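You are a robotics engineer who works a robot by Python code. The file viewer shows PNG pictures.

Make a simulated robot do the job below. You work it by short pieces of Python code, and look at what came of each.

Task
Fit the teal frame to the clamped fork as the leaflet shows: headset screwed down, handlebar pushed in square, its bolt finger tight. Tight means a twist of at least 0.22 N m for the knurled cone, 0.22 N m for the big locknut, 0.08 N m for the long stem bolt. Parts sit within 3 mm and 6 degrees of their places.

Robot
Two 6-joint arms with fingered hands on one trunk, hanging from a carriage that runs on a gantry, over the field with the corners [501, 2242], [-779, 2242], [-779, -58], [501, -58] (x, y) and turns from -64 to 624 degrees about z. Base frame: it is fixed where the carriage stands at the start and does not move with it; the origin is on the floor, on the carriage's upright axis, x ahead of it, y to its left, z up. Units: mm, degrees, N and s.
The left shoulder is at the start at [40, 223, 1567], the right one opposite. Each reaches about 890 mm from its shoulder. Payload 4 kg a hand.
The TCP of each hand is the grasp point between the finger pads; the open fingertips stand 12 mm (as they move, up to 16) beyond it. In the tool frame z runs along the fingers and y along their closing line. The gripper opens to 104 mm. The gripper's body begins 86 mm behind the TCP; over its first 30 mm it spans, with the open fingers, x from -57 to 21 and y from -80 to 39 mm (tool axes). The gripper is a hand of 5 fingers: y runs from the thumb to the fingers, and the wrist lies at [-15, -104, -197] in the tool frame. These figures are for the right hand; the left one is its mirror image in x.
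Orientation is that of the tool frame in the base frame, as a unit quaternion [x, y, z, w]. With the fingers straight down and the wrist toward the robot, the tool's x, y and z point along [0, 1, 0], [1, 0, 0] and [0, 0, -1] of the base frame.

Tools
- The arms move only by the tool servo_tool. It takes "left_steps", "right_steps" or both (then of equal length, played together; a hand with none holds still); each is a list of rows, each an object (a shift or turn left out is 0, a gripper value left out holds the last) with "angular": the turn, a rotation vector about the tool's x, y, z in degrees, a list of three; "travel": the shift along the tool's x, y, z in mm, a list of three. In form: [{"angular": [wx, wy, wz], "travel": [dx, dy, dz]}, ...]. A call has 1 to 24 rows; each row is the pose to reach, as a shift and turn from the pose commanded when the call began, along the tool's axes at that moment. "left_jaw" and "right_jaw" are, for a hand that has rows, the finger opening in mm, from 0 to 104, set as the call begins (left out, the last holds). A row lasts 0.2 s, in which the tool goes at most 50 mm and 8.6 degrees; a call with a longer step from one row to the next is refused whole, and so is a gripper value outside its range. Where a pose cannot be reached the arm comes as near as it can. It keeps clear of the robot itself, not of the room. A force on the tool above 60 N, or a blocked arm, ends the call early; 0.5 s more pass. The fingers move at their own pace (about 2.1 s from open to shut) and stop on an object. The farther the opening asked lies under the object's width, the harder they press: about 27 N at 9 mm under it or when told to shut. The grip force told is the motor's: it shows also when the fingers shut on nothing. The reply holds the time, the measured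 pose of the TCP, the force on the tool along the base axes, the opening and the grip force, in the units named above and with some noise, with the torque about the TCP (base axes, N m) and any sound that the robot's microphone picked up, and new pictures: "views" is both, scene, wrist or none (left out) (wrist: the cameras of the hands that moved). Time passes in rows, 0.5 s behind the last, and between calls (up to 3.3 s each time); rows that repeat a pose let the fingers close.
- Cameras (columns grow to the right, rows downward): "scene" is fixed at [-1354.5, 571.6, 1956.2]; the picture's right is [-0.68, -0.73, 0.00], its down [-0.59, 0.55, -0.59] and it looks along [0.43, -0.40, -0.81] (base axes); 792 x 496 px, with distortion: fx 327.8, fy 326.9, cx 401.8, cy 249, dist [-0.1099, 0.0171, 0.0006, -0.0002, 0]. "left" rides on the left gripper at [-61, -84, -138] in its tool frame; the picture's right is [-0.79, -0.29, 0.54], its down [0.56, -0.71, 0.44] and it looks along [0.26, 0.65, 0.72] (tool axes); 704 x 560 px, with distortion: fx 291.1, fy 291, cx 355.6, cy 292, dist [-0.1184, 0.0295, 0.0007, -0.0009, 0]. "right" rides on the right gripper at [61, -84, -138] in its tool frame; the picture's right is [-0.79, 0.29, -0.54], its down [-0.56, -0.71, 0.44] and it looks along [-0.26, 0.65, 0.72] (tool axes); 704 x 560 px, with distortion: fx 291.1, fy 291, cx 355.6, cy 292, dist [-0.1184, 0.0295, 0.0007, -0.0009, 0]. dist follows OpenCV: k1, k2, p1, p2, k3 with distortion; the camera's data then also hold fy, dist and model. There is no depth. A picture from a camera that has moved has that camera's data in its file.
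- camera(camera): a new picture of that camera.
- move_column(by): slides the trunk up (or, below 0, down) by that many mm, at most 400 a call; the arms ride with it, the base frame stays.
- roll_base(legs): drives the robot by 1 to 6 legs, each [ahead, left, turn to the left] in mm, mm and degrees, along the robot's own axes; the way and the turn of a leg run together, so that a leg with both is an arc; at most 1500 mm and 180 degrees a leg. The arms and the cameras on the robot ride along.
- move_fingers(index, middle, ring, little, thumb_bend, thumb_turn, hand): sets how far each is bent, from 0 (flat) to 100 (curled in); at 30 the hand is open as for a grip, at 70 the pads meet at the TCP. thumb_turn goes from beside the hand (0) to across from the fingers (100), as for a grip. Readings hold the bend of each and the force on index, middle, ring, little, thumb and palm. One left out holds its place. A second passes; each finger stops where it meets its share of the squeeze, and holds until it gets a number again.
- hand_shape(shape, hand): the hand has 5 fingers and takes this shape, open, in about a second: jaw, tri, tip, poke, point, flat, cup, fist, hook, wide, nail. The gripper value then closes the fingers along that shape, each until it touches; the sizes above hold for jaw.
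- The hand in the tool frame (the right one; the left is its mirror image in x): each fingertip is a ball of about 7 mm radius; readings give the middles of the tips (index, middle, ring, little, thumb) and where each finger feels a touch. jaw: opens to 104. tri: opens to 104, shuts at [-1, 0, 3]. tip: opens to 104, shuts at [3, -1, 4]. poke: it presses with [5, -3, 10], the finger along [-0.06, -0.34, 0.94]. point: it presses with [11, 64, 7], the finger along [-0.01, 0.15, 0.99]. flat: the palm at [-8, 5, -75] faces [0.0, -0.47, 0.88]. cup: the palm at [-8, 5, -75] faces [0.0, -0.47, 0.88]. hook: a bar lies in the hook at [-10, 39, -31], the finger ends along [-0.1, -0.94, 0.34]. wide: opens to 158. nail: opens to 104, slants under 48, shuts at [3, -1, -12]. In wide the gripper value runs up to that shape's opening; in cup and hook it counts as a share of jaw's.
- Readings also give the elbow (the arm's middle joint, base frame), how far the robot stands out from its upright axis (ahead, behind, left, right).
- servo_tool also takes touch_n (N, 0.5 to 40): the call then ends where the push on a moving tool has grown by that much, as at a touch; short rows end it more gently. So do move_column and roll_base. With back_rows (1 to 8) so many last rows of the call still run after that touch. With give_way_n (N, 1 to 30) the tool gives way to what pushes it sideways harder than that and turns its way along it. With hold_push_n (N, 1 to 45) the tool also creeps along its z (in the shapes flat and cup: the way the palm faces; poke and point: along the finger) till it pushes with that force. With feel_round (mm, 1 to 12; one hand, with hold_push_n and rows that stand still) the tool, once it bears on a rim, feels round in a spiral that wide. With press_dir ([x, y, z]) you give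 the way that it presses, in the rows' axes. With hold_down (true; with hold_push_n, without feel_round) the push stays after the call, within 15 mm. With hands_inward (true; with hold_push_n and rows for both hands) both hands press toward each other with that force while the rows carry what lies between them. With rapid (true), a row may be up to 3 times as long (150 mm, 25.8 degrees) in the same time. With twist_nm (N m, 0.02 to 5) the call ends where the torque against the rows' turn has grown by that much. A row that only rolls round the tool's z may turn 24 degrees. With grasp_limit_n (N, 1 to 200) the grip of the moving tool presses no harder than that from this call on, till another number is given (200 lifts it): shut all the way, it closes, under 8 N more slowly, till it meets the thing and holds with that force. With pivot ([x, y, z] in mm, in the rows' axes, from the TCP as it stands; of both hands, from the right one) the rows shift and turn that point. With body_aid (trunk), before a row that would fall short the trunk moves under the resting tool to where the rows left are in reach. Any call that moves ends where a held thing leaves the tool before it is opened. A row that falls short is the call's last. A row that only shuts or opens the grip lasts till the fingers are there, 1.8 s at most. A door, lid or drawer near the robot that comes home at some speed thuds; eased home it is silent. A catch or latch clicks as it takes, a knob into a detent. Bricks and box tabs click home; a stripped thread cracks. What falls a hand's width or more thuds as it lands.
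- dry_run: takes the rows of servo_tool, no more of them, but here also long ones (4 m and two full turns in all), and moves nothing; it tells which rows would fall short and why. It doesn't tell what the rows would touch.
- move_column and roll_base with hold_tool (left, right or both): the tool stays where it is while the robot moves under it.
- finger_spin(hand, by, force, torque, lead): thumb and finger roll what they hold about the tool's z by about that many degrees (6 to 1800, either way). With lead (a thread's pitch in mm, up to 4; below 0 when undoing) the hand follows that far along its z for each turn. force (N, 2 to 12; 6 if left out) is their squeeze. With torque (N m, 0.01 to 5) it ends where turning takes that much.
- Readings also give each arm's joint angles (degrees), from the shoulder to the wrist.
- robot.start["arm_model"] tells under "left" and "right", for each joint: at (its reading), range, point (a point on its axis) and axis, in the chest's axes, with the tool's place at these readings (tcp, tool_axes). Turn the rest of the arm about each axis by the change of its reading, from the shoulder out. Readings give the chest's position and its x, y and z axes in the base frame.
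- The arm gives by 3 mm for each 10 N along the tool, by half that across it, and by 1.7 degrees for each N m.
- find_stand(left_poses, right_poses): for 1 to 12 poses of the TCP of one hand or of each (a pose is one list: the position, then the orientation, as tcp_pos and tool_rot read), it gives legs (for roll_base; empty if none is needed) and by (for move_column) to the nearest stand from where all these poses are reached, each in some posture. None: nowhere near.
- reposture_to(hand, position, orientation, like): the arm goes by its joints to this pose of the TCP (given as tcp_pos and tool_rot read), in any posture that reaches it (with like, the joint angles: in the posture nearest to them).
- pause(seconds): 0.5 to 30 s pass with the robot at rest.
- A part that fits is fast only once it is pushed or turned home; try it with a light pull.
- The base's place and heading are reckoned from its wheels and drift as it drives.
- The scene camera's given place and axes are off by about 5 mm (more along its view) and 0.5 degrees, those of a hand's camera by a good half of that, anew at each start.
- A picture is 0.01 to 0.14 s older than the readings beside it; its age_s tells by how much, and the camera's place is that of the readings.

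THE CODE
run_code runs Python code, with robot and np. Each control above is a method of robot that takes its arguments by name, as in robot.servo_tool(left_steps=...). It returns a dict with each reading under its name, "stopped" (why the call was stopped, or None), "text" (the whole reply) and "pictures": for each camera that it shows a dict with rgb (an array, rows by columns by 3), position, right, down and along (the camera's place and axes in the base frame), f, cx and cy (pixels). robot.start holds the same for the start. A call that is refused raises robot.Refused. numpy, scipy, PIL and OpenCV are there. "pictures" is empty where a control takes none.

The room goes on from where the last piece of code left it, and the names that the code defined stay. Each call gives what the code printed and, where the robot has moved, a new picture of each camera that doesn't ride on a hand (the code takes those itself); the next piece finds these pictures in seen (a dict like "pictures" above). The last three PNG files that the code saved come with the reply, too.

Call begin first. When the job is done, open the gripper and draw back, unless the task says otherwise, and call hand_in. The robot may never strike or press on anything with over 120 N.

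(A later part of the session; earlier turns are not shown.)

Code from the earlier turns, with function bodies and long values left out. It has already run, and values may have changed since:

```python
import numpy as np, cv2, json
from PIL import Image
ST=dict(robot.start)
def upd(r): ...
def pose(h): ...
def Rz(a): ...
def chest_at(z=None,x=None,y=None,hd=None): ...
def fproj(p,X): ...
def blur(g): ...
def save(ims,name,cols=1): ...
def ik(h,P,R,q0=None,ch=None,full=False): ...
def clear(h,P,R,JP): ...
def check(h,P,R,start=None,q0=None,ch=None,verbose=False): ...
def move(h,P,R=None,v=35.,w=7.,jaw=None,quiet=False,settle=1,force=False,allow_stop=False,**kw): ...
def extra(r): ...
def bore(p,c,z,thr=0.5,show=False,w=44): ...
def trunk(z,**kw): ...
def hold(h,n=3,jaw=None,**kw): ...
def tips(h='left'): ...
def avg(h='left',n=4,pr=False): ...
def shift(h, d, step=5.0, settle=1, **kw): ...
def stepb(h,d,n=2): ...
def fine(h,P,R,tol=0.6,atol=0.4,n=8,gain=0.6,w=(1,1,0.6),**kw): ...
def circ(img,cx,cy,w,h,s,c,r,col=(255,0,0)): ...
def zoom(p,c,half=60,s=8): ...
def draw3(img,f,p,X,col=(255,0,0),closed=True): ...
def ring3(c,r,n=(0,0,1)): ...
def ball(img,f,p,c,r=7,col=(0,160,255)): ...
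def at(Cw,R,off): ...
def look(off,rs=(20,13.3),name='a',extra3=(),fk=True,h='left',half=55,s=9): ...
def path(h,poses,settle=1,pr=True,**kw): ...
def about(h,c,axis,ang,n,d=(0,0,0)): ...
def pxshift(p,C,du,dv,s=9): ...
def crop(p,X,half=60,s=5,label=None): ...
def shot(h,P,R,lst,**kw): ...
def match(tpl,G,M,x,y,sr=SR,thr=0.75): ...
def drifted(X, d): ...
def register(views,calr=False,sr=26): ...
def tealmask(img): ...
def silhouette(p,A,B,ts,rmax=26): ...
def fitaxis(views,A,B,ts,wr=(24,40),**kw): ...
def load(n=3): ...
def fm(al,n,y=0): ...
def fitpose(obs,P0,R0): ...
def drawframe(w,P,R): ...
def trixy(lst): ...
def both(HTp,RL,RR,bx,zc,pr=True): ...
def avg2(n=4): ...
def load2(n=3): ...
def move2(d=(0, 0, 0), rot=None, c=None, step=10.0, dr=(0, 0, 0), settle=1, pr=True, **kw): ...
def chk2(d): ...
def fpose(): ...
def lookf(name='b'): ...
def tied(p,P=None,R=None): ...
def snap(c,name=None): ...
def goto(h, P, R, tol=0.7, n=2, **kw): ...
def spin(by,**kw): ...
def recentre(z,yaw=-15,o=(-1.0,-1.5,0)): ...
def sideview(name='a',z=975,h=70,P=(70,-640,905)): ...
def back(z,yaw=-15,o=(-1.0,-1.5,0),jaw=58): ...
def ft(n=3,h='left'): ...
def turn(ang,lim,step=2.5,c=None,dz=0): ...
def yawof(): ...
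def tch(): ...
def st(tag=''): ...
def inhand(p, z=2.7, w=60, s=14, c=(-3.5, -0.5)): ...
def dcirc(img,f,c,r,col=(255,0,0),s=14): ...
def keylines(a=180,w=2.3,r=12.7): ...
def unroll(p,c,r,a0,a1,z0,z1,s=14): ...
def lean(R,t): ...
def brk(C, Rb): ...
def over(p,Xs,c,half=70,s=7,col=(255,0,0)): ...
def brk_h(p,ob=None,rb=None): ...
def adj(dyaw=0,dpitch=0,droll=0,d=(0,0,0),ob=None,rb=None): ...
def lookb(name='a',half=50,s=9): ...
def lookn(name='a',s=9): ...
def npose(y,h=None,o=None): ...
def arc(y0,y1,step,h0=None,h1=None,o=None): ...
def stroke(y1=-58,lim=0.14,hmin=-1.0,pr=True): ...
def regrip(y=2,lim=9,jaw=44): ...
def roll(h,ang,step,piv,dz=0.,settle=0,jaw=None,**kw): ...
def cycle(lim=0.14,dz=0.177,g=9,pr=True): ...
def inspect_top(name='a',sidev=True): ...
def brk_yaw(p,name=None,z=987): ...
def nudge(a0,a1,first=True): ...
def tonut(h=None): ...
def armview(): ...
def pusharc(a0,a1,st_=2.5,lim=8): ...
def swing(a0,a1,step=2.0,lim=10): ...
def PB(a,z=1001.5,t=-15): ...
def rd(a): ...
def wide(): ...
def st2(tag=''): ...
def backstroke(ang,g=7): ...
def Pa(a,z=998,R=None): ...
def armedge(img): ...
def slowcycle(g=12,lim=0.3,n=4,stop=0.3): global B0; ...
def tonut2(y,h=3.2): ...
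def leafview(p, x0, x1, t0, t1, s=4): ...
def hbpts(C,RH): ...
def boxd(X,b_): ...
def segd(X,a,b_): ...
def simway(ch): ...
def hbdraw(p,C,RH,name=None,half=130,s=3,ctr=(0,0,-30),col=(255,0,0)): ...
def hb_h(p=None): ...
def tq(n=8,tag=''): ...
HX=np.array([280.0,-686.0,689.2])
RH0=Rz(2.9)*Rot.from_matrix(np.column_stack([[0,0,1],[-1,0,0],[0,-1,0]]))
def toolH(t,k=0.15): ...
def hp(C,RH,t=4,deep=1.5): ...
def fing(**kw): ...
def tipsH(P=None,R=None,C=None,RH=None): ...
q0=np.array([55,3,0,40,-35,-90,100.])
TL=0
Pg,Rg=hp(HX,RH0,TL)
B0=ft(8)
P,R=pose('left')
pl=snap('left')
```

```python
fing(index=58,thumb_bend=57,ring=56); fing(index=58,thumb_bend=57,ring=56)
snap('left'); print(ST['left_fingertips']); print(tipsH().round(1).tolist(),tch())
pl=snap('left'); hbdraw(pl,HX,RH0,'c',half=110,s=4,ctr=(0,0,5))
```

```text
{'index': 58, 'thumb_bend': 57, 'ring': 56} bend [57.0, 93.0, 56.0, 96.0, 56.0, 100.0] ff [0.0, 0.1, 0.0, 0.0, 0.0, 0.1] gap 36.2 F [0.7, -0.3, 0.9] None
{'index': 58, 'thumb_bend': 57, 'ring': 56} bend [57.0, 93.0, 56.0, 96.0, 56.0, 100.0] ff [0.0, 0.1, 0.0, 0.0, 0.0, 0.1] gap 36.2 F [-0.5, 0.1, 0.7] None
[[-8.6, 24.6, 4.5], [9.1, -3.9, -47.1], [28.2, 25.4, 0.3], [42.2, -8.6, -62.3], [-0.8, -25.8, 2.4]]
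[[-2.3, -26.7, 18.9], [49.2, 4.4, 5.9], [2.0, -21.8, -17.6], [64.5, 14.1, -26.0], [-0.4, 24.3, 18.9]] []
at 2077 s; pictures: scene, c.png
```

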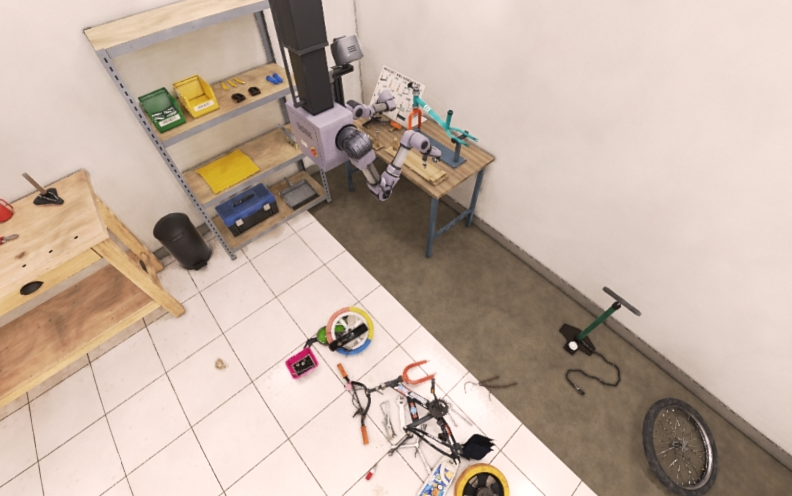

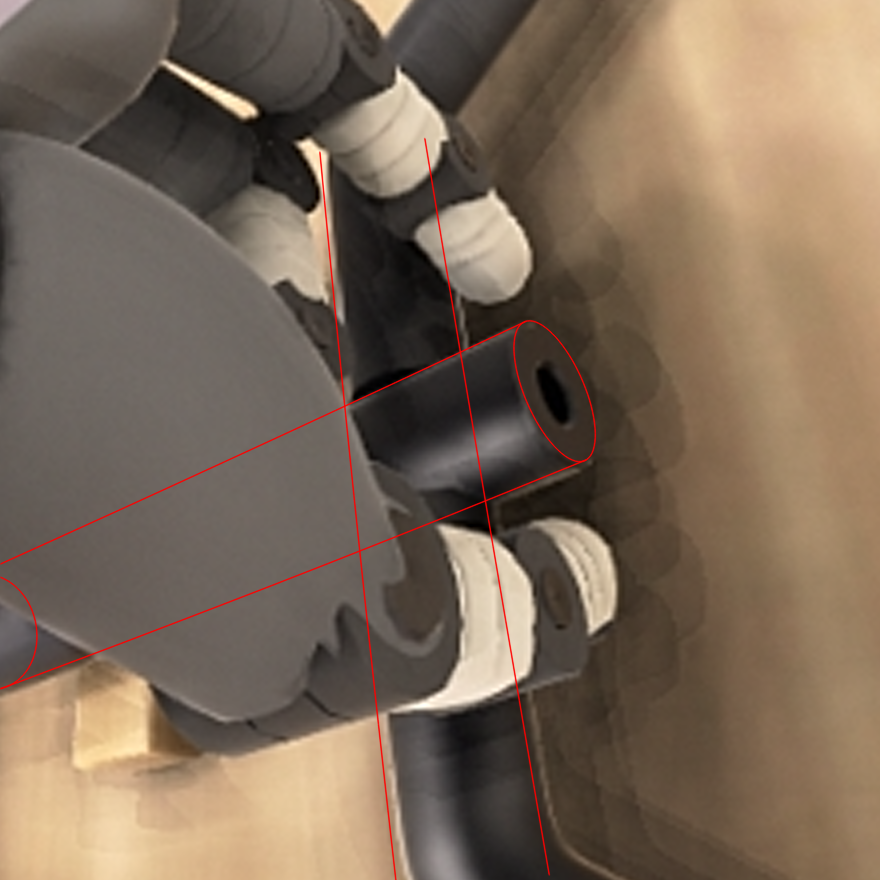

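```python
fing(index=63,thumb_bend=62)
snap('left'); print(tipsH().round(1).tolist(),tch())
fing(index=72,thumb_bend=72)
snap('left'); print(tipsH().round(1).tolist(),tch())
d=tq(3)
print(ST['left_finger forces'],ST['left_bend'],ST['left_gripper_force'])
pl=snap('left'); hbdraw(pl,HX,RH0,'c',half=110,s=4,ctr=(0,0,5))
```

```text
{'index': 63, 'thumb_bend': 62} bend [63.0, 93.0, 56.0, 96.0, 62.0, 100.0] ff [0.2, 0.0, 0.1, 0.1, 0.3, 0.1] gap 20.8 F [-1.0, -0.1, -0.3] None
[[-1.6, -18.2, 19.1], [49.2, 4.5, 5.9], [2.0, -21.7, -17.6], [64.5, 14.2, -26.0], [-0.2, 17.8, 19.3]] ['left_touch: [-, -, -, -, [-2.8, -11.9, 4.7]]']
{'index': 72, 'thumb_bend': 72} bend [59.0, 93.0, 56.0, 96.0, 70.0, 100.0] ff [11.9, 0.0, 0.1, 0.1, 16.4, 0.0] gap 15.1 F [-4.3, 0.8, 5.4] None
[[-2.8, -16.8, 20.8], [50.6, 7.5, 8.3], [3.2, -18.7, -15.0], [65.8, 17.1, -23.7], [-1.3, 11.8, 21.2]] ['left_touch: [[-5.0, 14.5, 6.8], -, -, -, [-3.8, -7.2, 6.4]]']
 z 692.2 F [-3.97, 1.75, 4.73] Tmid [-0.006, -0.01, -0.021] about closing -0.006 tipdist 29.2 ['left_touch: [[-7.4, 15.6, 8.0], -, -, -, [-4.7, -5.4, 5.9]]']
[12.7, 0.0, 0.0, 0.0, 16.3, 0.1] [59.0, 93.0, 56.0, 96.0, 70.0, 100.0] 14.8
at 2080 s; pictures: scene, c.png
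```

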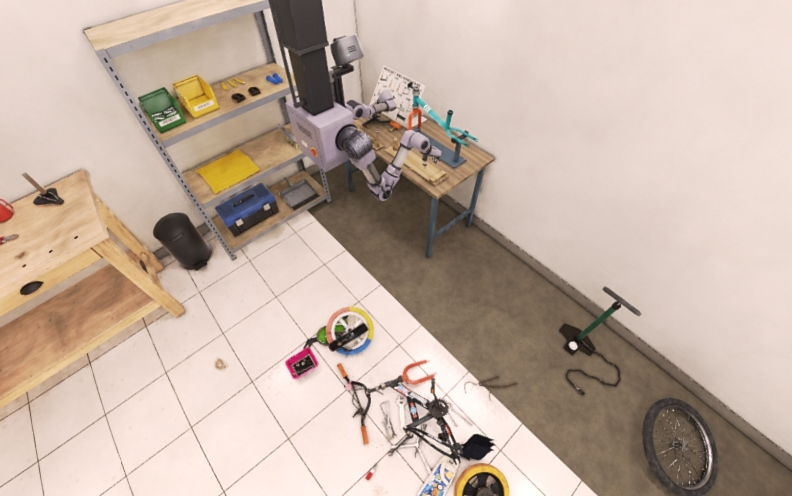

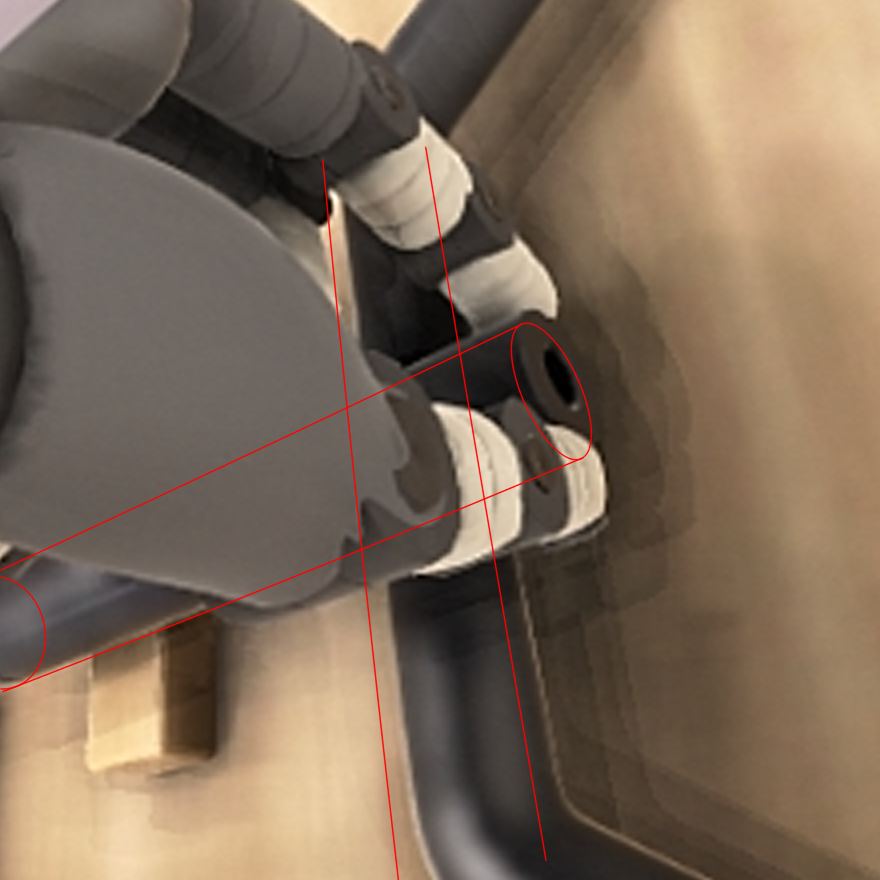

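```python
def touchavg(n=6):
    A=[]
    for i in range(n):
        r=upd(robot.pause(seconds=0.5))
        if tch(): A.append([x if x is not None else [np.nan]*3 for x in r['left_touch']][:5])
    import warnings
    with warnings.catch_warnings():
        warnings.simplefilter('ignore'); m=np.nanmean(np.array(A,float),0)
    print('touch',m.round(1).tolist(),'tips',np.array(ST['left_fingertips'])[[0,2,4]].tolist(),ST['left_finger forces']); return m
touchavg()
fing(ring=60); tq(2)
touchavg(3)
```

```text
touch [[-7.0, 14.9, 7.2], [nan, nan, nan], [nan, nan, nan], [nan, nan, nan], [-3.9, -6.0, 6.1]] tips [[-6.9, 18.7, 5.6], [28.2, 25.4, 0.3], [-3.0, -10.2, 4.8]] [12.8, 0.0, 0.0, 0.1, 16.3, 0.0]
{'ring': 60} bend [60.0, 93.0, 59.0, 96.0, 66.0, 100.0] ff [11.0, 0.0, 4.8, 0.0, 15.8, 0.1] gap 15.4 F [-1.8, 0.5, 2.6] None
 z 691.8 F [-1.09, 0.99, 3.52] Tmid [0.017, -0.004, -0.261] about closing 0.044 tipdist 30.3 ['left_touch: [[-6.3, 12.6, 6.0], -, [29.0, 16.2, 2.2], -, [-4.8, -7.4, 3.2]]']
touch [[-5.7, 13.0, 5.9], [nan, nan, nan], [28.3, 16.7, 2.0], [nan, nan, nan], [-4.1, -8.0, 3.9]] tips [[-6.8, 18.3, 6.5], [27.4, 21.7, -0.3], [-3.0, -12.6, 2.6]] [10.1, 0.0, 6.3, 0.1, 16.9, 0.0]
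at 2087 s; pictures: scene
```

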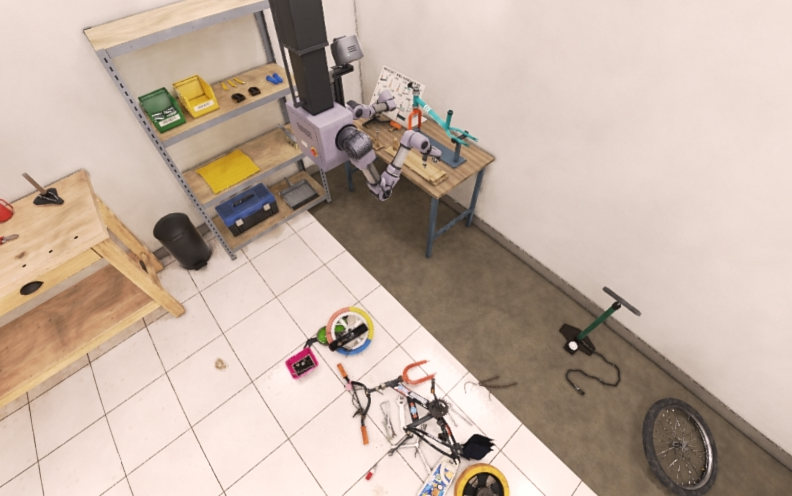

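```python
pa=snap('left')
shift('left',[0,0,4],step=1); tq(3)
shift('left',[0,0,4],step=1); tq(4)
touchavg(3)
pl=snap('left')
i1=hbdraw(pa,HX,RH0,half=150,s=3,ctr=(0,0,-10)); i2=hbdraw(pl,HX+[0,0,8],RH0,half=150,s=3,ctr=(0,0,-10))
save([i1,i2],'c',2)
```

```text
left [280.9, -701.5, 693.1] F=[0.9, 0.8, -2.8] T=[-0.07, -0.02, -0.18] gap=14.8 ff=[9.8, 0.1, 4.3, 0.0, 13.9, 0.0] stop=None []
 z 693.5 F [-0.0, 0.59, -2.34] Tmid [-0.011, -0.047, -0.16] about closing -0.000 tipdist 30.2 ['left_touch: [[-6.3, 14.1, 6.5], -, [27.4, 14.3, 2.4], -, [-4.9, -6.8, 4.9]]']
left [281.3, -703.7, 702.7] F=[-1.2, 1.3, 5.2] T=[-0.02, -0.03, 0.08] gap=1.2 ff=[7.5, 0.0, 0.0, 0.1, 8.7, 0.0] stop=None []
 z 702.6 F [-0.49, 1.39, 4.9] Tmid [0.014, 0.036, 0.037] about closing 0.003 tipdist 14.9 ['left_touch: [[-6.8, 11.1, 8.9], -, -, -, [-0.3, -1.1, 7.5]]']
touch [[-7.1, 11.0, 8.0], [nan, nan, nan], [nan, nan, nan], [nan, nan, nan], [-0.5, -0.8, 8.0]] tips [[-6.4, 13.7, 4.1], [28.5, 21.2, 1.0], [-4.2, -0.2, -0.8]] [7.5, 0.1, 0.0, 0.0, 7.9, 0.1]
at 2095 s; pictures: scene, c.png
```

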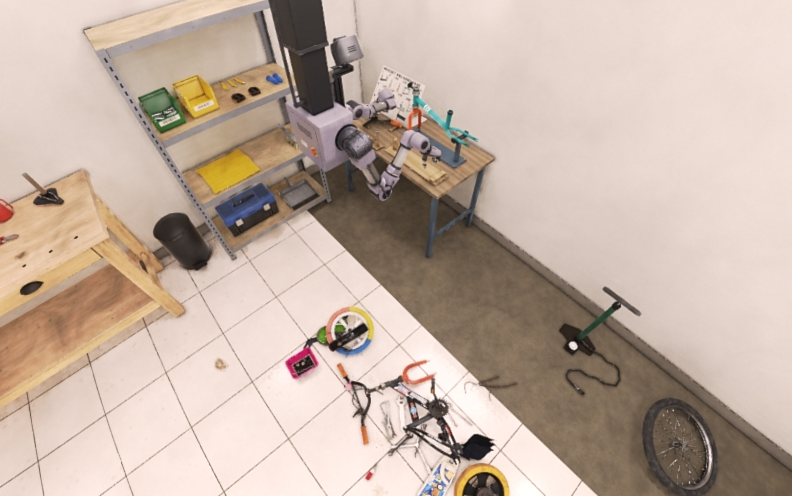

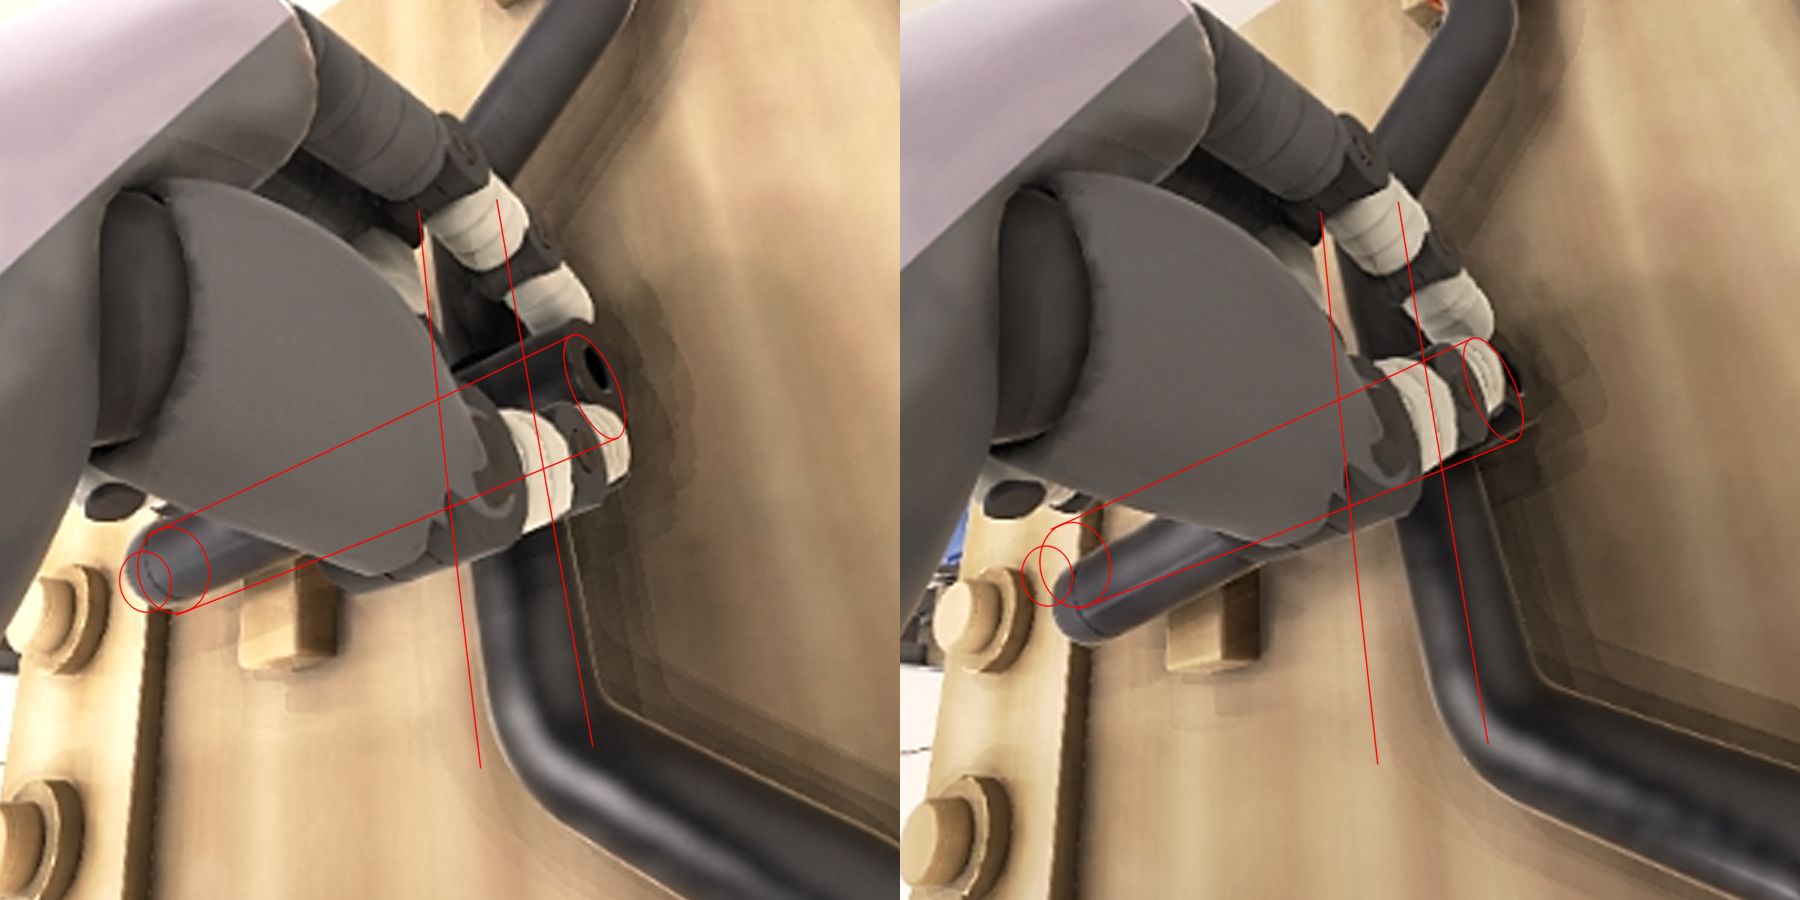

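```python
shift('left',[0,0,5],step=2)
fing(index=49,thumb_bend=47,ring=48); fing(index=49,thumb_bend=47,ring=48); fing(index=49,thumb_bend=47,ring=48)
goto('left',Pg+[0,0,45],Rg)
pA=snap('left')
i1=hbdraw(pA,HX,RH0,half=150,s=3,ctr=(0,0,-10))
move('left',Pg+[0,25,75],Rz(-25)*Rg,v=15,w=4,settle=2)
pB=snap('left')
i2=hbdraw(pB,HX,RH0,half=150,s=3,ctr=(0,0,-20))
save([i1,i2],'c',2)
```

```text
left [281.9, -702.5, 704.2] F=[1.2, 0.9, 1.1] T=[0.0, -0.03, 0.0] gap=0.1 ff=[0.0, 0.0, 0.1, 0.0, 0.0, 0.0] stop=stopped in row 4 (left hand): the held thing left the tool; the commanded pose is now the measured one []
{'index': 49, 'thumb_bend': 47, 'ring': 48} bend [49.0, 93.0, 48.0, 96.0, 49.0, 100.0] ff [0.0, 0.0, 0.0, 0.0, 0.0, 0.0] gap 57.5 F [0.5, -0.2, 0.0] None
{'index': 49, 'thumb_bend': 47, 'ring': 48} bend [49.0, 93.0, 48.0, 96.0, 49.0, 100.0] ff [0.1, 0.0, 0.0, 0.1, 0.1, 0.0] gap 57.5 F [0.1, 1.0, 0.3] None
{'index': 49, 'thumb_bend': 47, 'ring': 48} bend [49.0, 93.0, 48.0, 96.0, 49.0, 100.0] ff [0.1, 0.1, 0.1, 0.0, 0.0, 0.0] gap 57.5 F [0.5, -0.1, 0.4] None
goto [ 280.4 -701.9  736.6] err [ 0.8  1.  -0.4] 0.36
left at [ 280.  -676.8  765.6] err 1.7mm 0.1deg F=[-0.1, -0.3, 0.0] gap=57.5 stop=None []
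at 2103 s; pictures: scene, c.png
```

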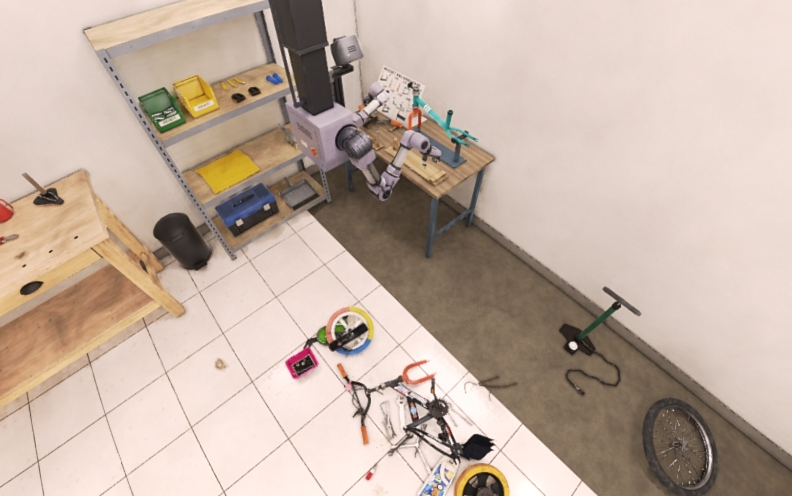

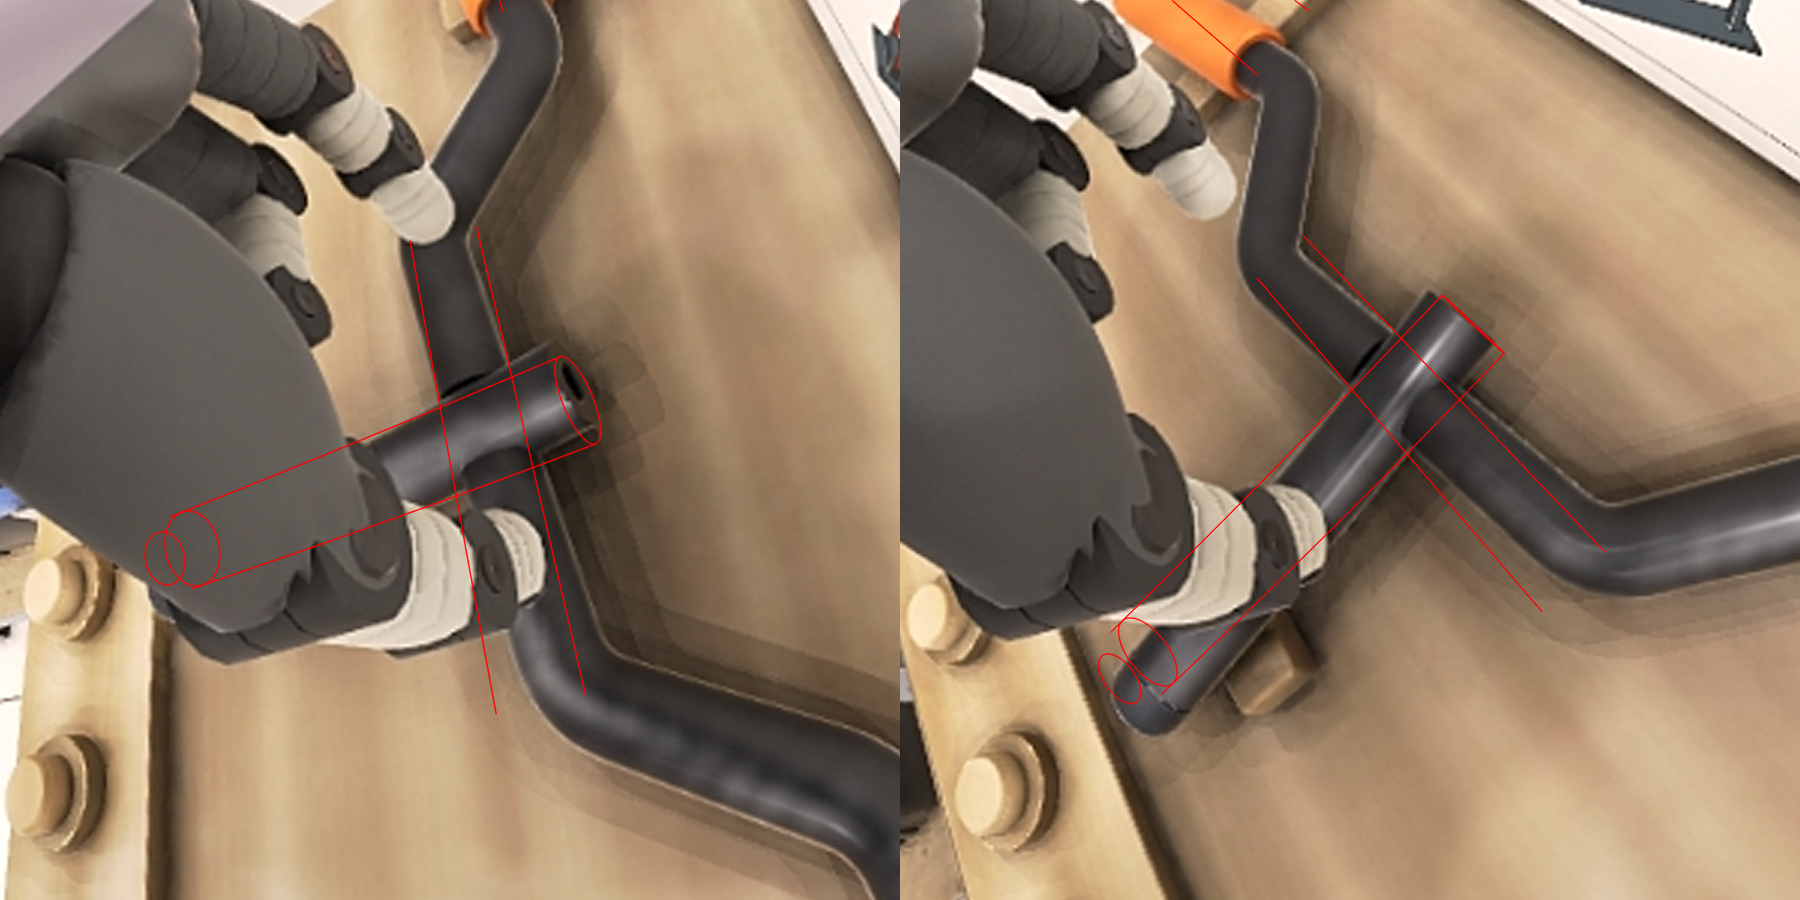

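```python
from scipy.optimize import minimize
from scipy.ndimage import map_coordinates, gaussian_filter
SEG=[((0,0,13),(0,0,24),10.35),((0,0,-13),(0,0,-100),10.35),((0,16,0),(0,50,0),9.25),((0,-16,0),(0,-50,0),9.25)]
def sil(p,C,RH,segs=SEG,dr=0.):
    o=np.array(p['position']); out=[]
    for a,b_,r_ in segs:
        A=np.array(C)+RH.apply(a); B=np.array(C)+RH.apply(b_); ax=(B-A)/np.linalg.norm(B-A)
        v=o-A; v-=ax*(v@ax); D=np.linalg.norm(v); v/=D; u=np.cross(ax,v); n=max(3,int(np.linalg.norm(B-A)/2)); r2=r_+dr
        for s_ in (1,-1): out.append(np.linspace(A,B,n)+r2*(s_*u*np.sqrt(1-(r2/D)**2)+v*r2/D))
    return np.vstack(out)
def escore(ps,C,RH,sg=1.0,w=1.2,segs=SEG):
    s=0
    for p in ps:
        k='g%.1f'%sg
        if k not in p: p[k]=gaussian_filter(np.log(p['rgb'][...,0].astype(float)+15),sg)
        a=fproj(p,sil(p,C,RH,segs,w)); b=fproj(p,sil(p,C,RH,segs,-w))
        d=map_coordinates(p[k],a[:,::-1].T,order=1,mode='nearest')-map_coordinates(p[k],b[:,::-1].T,order=1,mode='nearest')
        s+=np.clip(d,-0.2,0.6).sum()
    return s
def fitflat(ps,C0,R0,freez=False):
    best=None
    for yw in (-6,-3,0,3,6):
        x=np.array([0,0,0,yw],float)
        for sg,w in ((2.5,3),(1.0,1.2)):
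            r=minimize(lambda x:-escore(ps,C0+x[:3]*[1,1,freez],Rz(x[3])*R0,sg,w),x,method='Nelder-Mead',options=dict(initial_simplex=np.vstack([x,x+np.eye(4)*1.5]),xatol=0.05,fatol=0.05)); x=r.x
        if best is None or r.fun<best[0]: best=(r.fun,x)
    x=best[1]; print('fit',best[0],x.round(2).tolist()); return C0+x[:3]*[1,1,freez],Rz(x[3])*R0
C1,R1=fitflat([pA,pB],HX,RH0); C2,R2=fitflat([pA,pB],HX,RH0,True)
save([hbdraw(pA,C1,R1,half=150,s=3,ctr=(0,0,-10)),hbdraw(pB,C1,R1,half=150,s=3,ctr=(0,0,-20))],'c',2)
```

```text
fit -57.905253541321386 [1.76, -0.25, 0.98, 5.58]
fit -55.72446236573889 [0.95, -0.81, 0.9, 5.35]
at 2103 s; pictures: c.png
```

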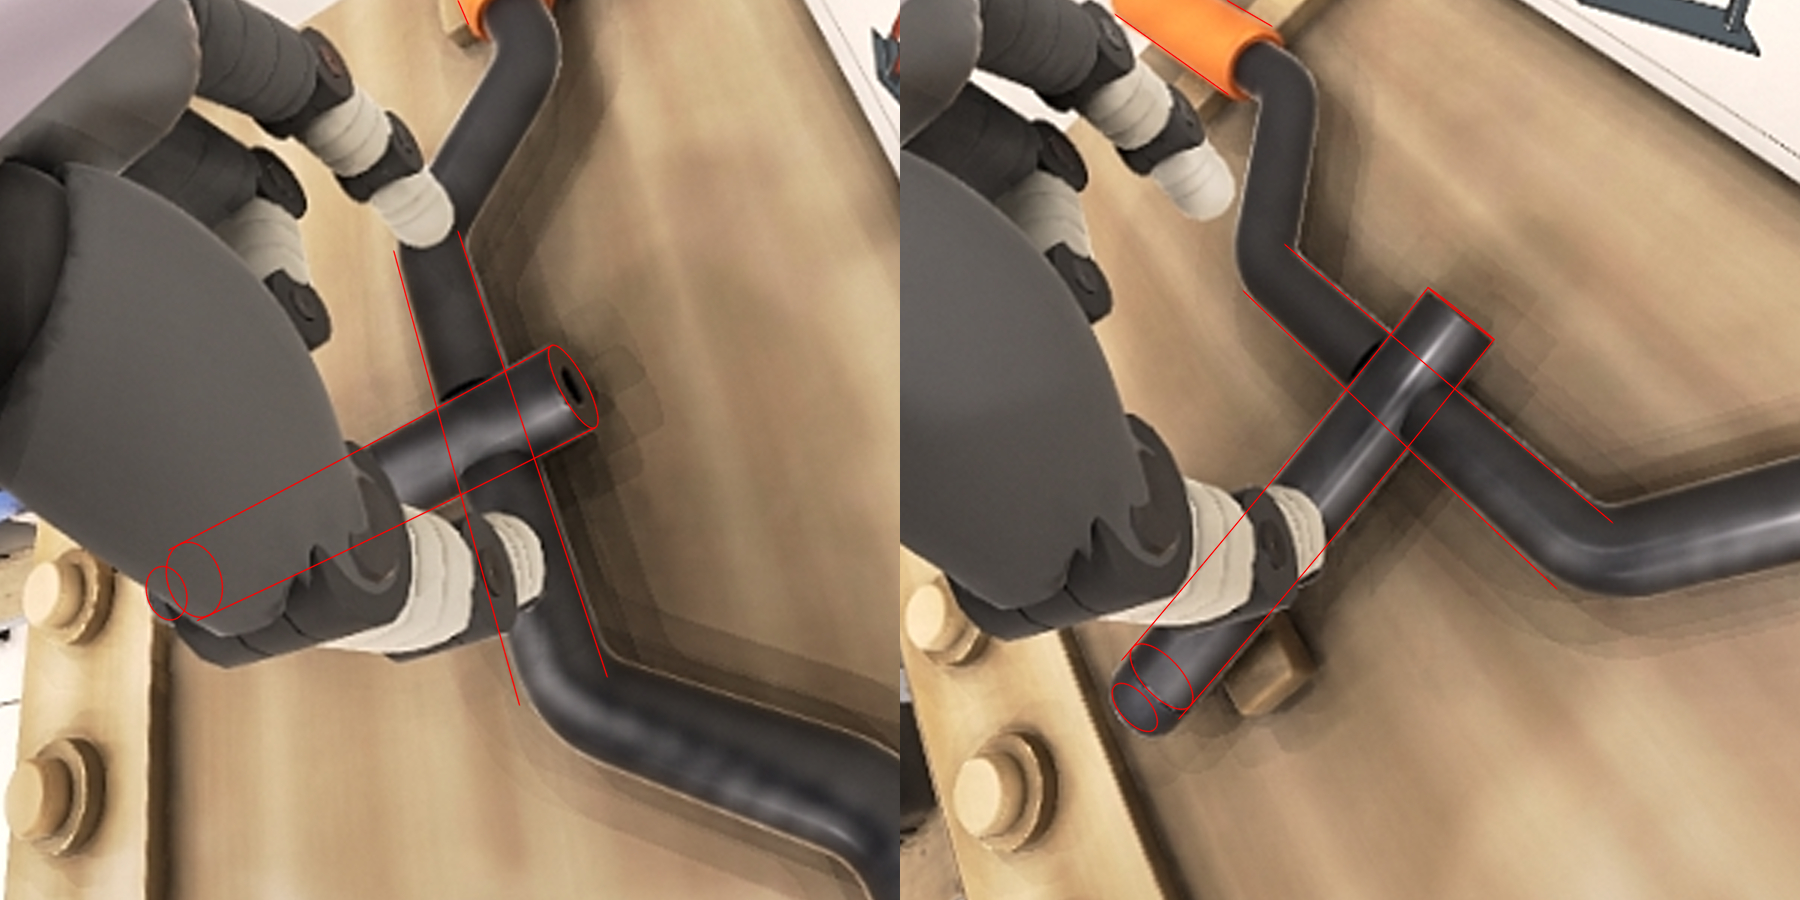

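```python
HX1,RH1=C1.copy(),R1
upd(robot.hand_shape(shape='tip',hand='left')); hold('left',8,jaw=48,grasp_limit_n=27); print(ST['left_fingertips'],ST['left_shape'])
TL=-1
Pg,Rg=hp(HX1,RH1,TL,6.5)
for z in (1060,1075,1090):
    q,e,JP=ik('left',Pg,Rg,q0,chest_at(z),True); print(z,q.round(0),round(e,1),clear('left',Pg,Rg,JP))
print(tipsH(Pg,Rg,HX1,RH1).round(1).tolist())
```

```text
[[-8.1, 30.2, 4.3], [9.1, -3.9, -47.1], [26.1, -7.6, -55.2], [42.2, -8.6, -62.3], [-0.4, -32.1, 3.0]] tip
1060 [ 61.   4.   0.  20. -34. -90. 106.] 0.0 (np.float64(36.524104957055584), 'bolt')
1075 [ 63.   4.   0.  13. -34. -86. 109.] 0.0 (np.float64(51.175224447767036), 'bolt')
1090 [ 66.   4.   0.   4. -35. -81. 113.] 1.7 (np.float64(58.548733451816474), 'leaf')
[[-7.3, -31.6, 18.4], [43.9, 4.7, 5.6], [51.7, 10.9, -10.8], [58.5, 14.3, -26.7], [-6.0, 31.2, 20.1]]
at 2107 s; pictures: scene
```

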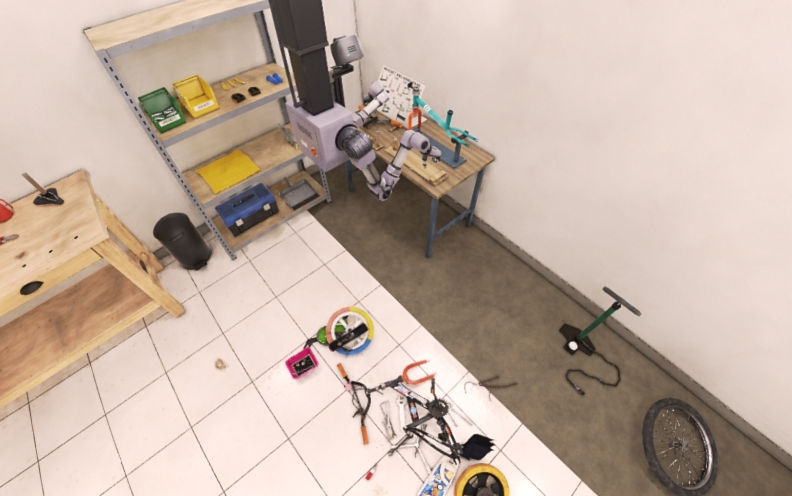

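```python
move('left',Pg+[0,0,80],Rg,v=15,w=4,quiet=True)
trunk(1066)
goto('left',Pg+[0,0,27],Rg)
B0=ft(6); print(B0.round(3).tolist())
snap('left'); P,R=pose('left')
r=shift('left',Pg-P,step=2,touch_n=3)
pl=snap('left'); print(tipsH(None,None,HX1,RH1).round(1).tolist(),tch())
hbdraw(pl,HX1,RH1,'c',half=110,s=4,ctr=(0,0,5))
```

```text
chest [-138.5, -57.6, 1068.1] None []
goto [ 284.8 -700.5  712.9] err [-0.3 -0.3  0.3] 0.18
[0.167, -0.217, -0.167, -0.002, -0.01, 0.005]
left [283.9, -701.4, 685.9] F=[-0.7, -0.3, -0.5] T=[0.02, 0.02, -0.03] gap=47.2 ff=[0.1, 0.0, 0.0, 0.1, 0.0, 0.0] stop=None []
[[-7.6, -32.1, 18.7], [43.7, 4.0, 6.0], [51.6, 10.2, -10.3], [58.4, 13.6, -26.2], [-6.1, 30.6, 20.5]] []
at 2118 s; pictures: scene, c.png
```

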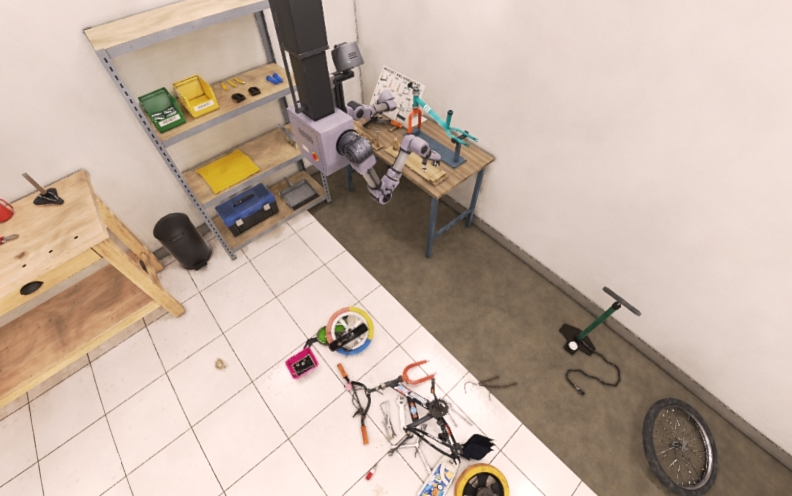

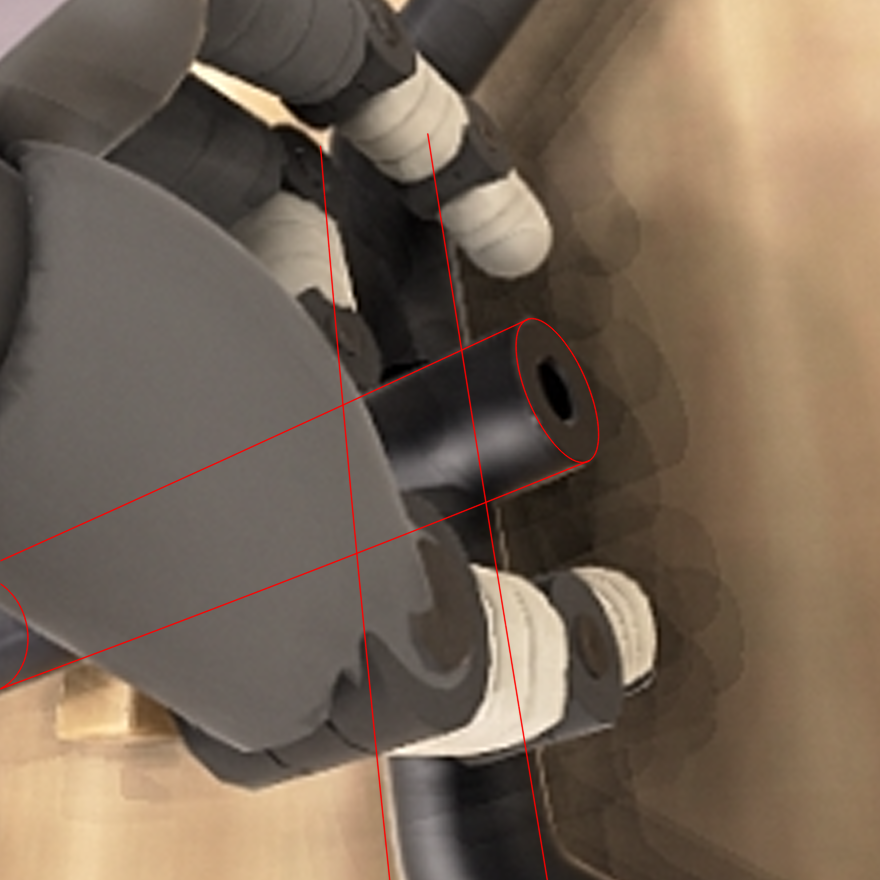

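```python
shift('left',RH1.apply([0,-0.0,-1.0]),step=0.5)
hold('left',5,jaw=26); snap('left'); print(tipsH(None,None,HX1,RH1).round(1).tolist(),tch(),ST['left_finger forces'])
hold('left',8,jaw=0,grasp_limit_n=27); snap('left'); print(tipsH(None,None,HX1,RH1).round(1).tolist(),tch(),ST['left_finger forces'],ST['left_finger_gap'])
tq(3); touchavg(4)
pl=snap('left'); hbdraw(pl,HX1,RH1,'c',half=150,s=3,ctr=(0,0,-10))
```

```text
left [285.2, -700.8, 685.6] F=[0.1, 0.4, -0.1] T=[0.03, -0.02, -0.02] gap=47.2 ff=[0.0, 0.0, 0.0, 0.1, 0.0, 0.0] stop=None []
[[-7.3, -21.0, 18.7], [43.7, 3.9, 4.4], [51.6, 10.1, -11.9], [58.4, 15.1, -27.6], [-6.0, 19.6, 16.6]] ['left_touch: [-, -, -, -, [7.6, -21.1, 0.6]]'] [0.0, 0.0, 0.0, 0.0, 1.5, 0.0]
[[-9.2, -14.6, 18.2], [55.7, 2.5, 3.7], [62.4, 6.7, -13.2], [65.4, 12.6, -28.4], [-7.5, 13.0, 17.9]] ['left_touch: [[-5.4, 8.1, 3.3], -, -, -, [-1.7, -11.0, 1.0]]'] [15.7, 0.0, 0.1, 0.1, 14.7, 0.0] 10.5
 z 685.7 F [0.13, 0.58, 0.3] Tmid [0.047, 0.034, 0.005] about closing 0.050 tipdist 27.6 ['left_touch: [[-5.2, 8.3, 3.1], -, -, -, [-1.9, -11.2, 2.0]]']
touch [[-5.6, 8.0, 3.1], [nan, nan, nan], [nan, nan, nan], [nan, nan, nan], [-1.0, -11.1, 1.2]] tips [[-5.5, 12.4, 5.7], [27.3, -3.8, -66.6], [-1.0, -14.8, 3.9]] [13.6, 0.1, 0.0, 0.0, 13.2, 0.0]
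at 2127 s; pictures: scene, c.png
```

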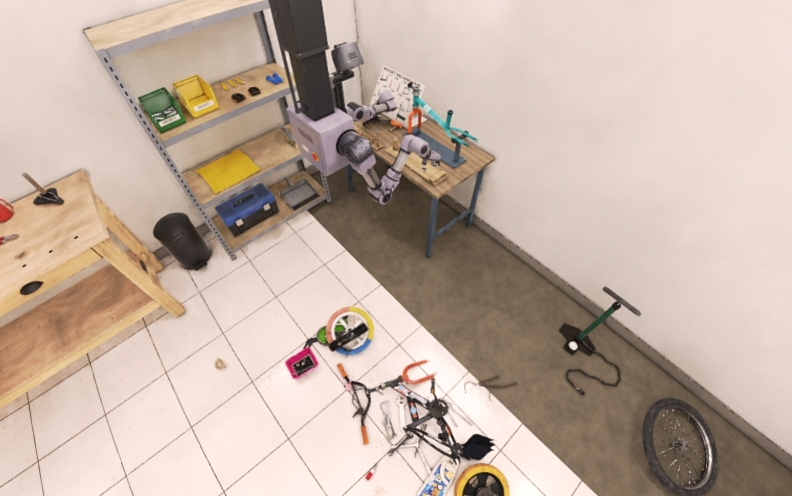

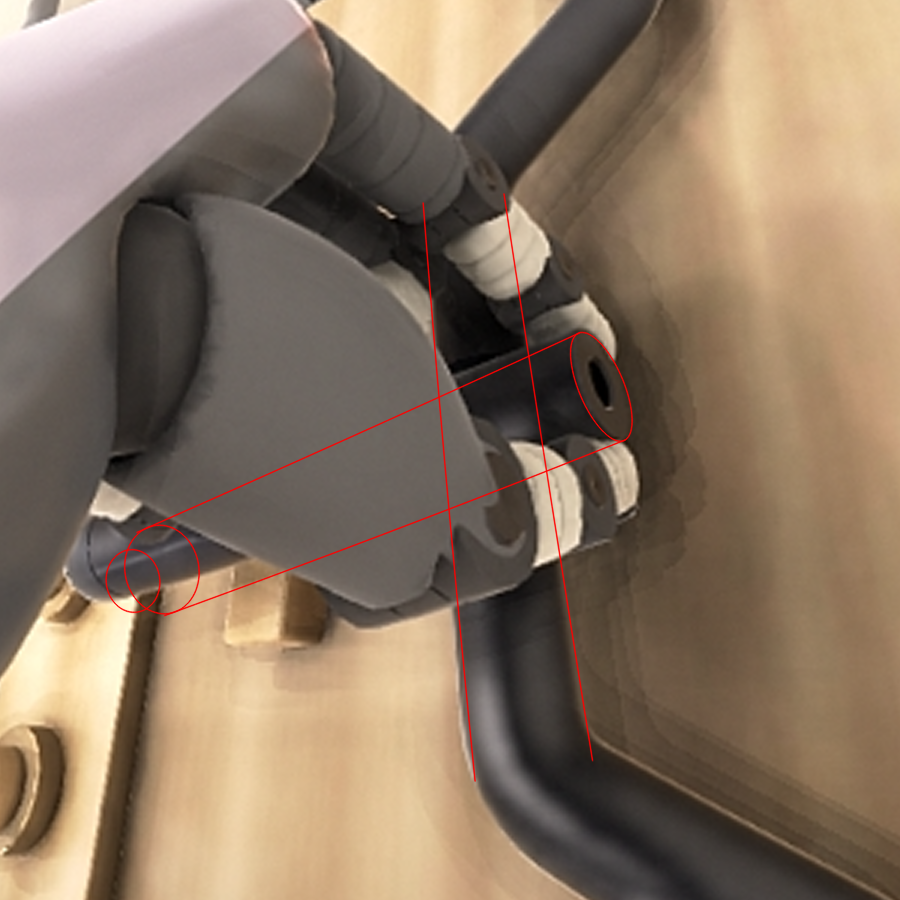

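```python
ims=[]
for i in range(3):
    shift('left',[0,0,3],step=1); tq(3)
    pl=snap('left'); P,R=pl['tcp']; ims.append(hbdraw(pl,HX1+[0,0,P[2]-685.7],RH1,half=150,s=2,ctr=(0,0,-10)))
touchavg(3)
save(ims,'c',3); Image.fromarray(pl['rgb']).save('b.png')
```

```text
left [284.5, -700.1, 689.3] F=[0.5, 0.4, -4.7] T=[0.05, 0.03, 0.06] gap=10.4 ff=[22.7, 0.0, 0.0, 0.0, 21.4, 0.1] stop=None []
 z 689.2 F [-0.27, 0.32, -5.1] Tmid [0.014, 0.074, -0.024] about closing 0.016 tipdist 24.5 ['left_touch: [[-6.8, 9.5, -0.6], -, -, -, [-0.3, -10.5, 0.7]]']
left [286.1, -699.7, 691.4] F=[-0.4, -0.2, -4.7] T=[0.01, 0.06, -0.04] gap=9.3 ff=[26.0, 0.1, 0.0, 0.0, 24.7, 0.0] stop=None []
 z 691.2 F [-0.07, 0.28, -4.13] Tmid [0.011, 0.047, -0.008] about closing 0.014 tipdist 24.4 ['left_touch: [[-5.7, 9.2, -0.9], -, -, -, [-1.1, -10.0, 0.0]]']
left [283.1, -701.0, 694.5] F=[0.7, 0.1, -5.3] T=[0.04, 0.04, 0.0] gap=9.3 ff=[25.1, 0.1, 0.1, 0.0, 24.5, 0.1] stop=None []
 z 694.7 F [0.2, 0.02, -5.03] Tmid [0.02, 0.041, -0.009] about closing 0.024 tipdist 24.0 ['left_touch: [[-6.3, 9.1, -0.4], -, -, -, [-0.8, -10.2, -0.8]]']
touch [[-6.0, 9.3, -1.1], [nan, nan, nan], [nan, nan, nan], [nan, nan, nan], [-1.0, -10.3, -1.2]] tips [[-5.8, 9.9, 3.9], [27.3, -3.8, -66.6], [-0.7, -13.4, 1.1]] [25.1, 0.0, 0.0, 0.0, 24.4, 0.1]
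at 2137 s; pictures: scene, c.png, b.png
```

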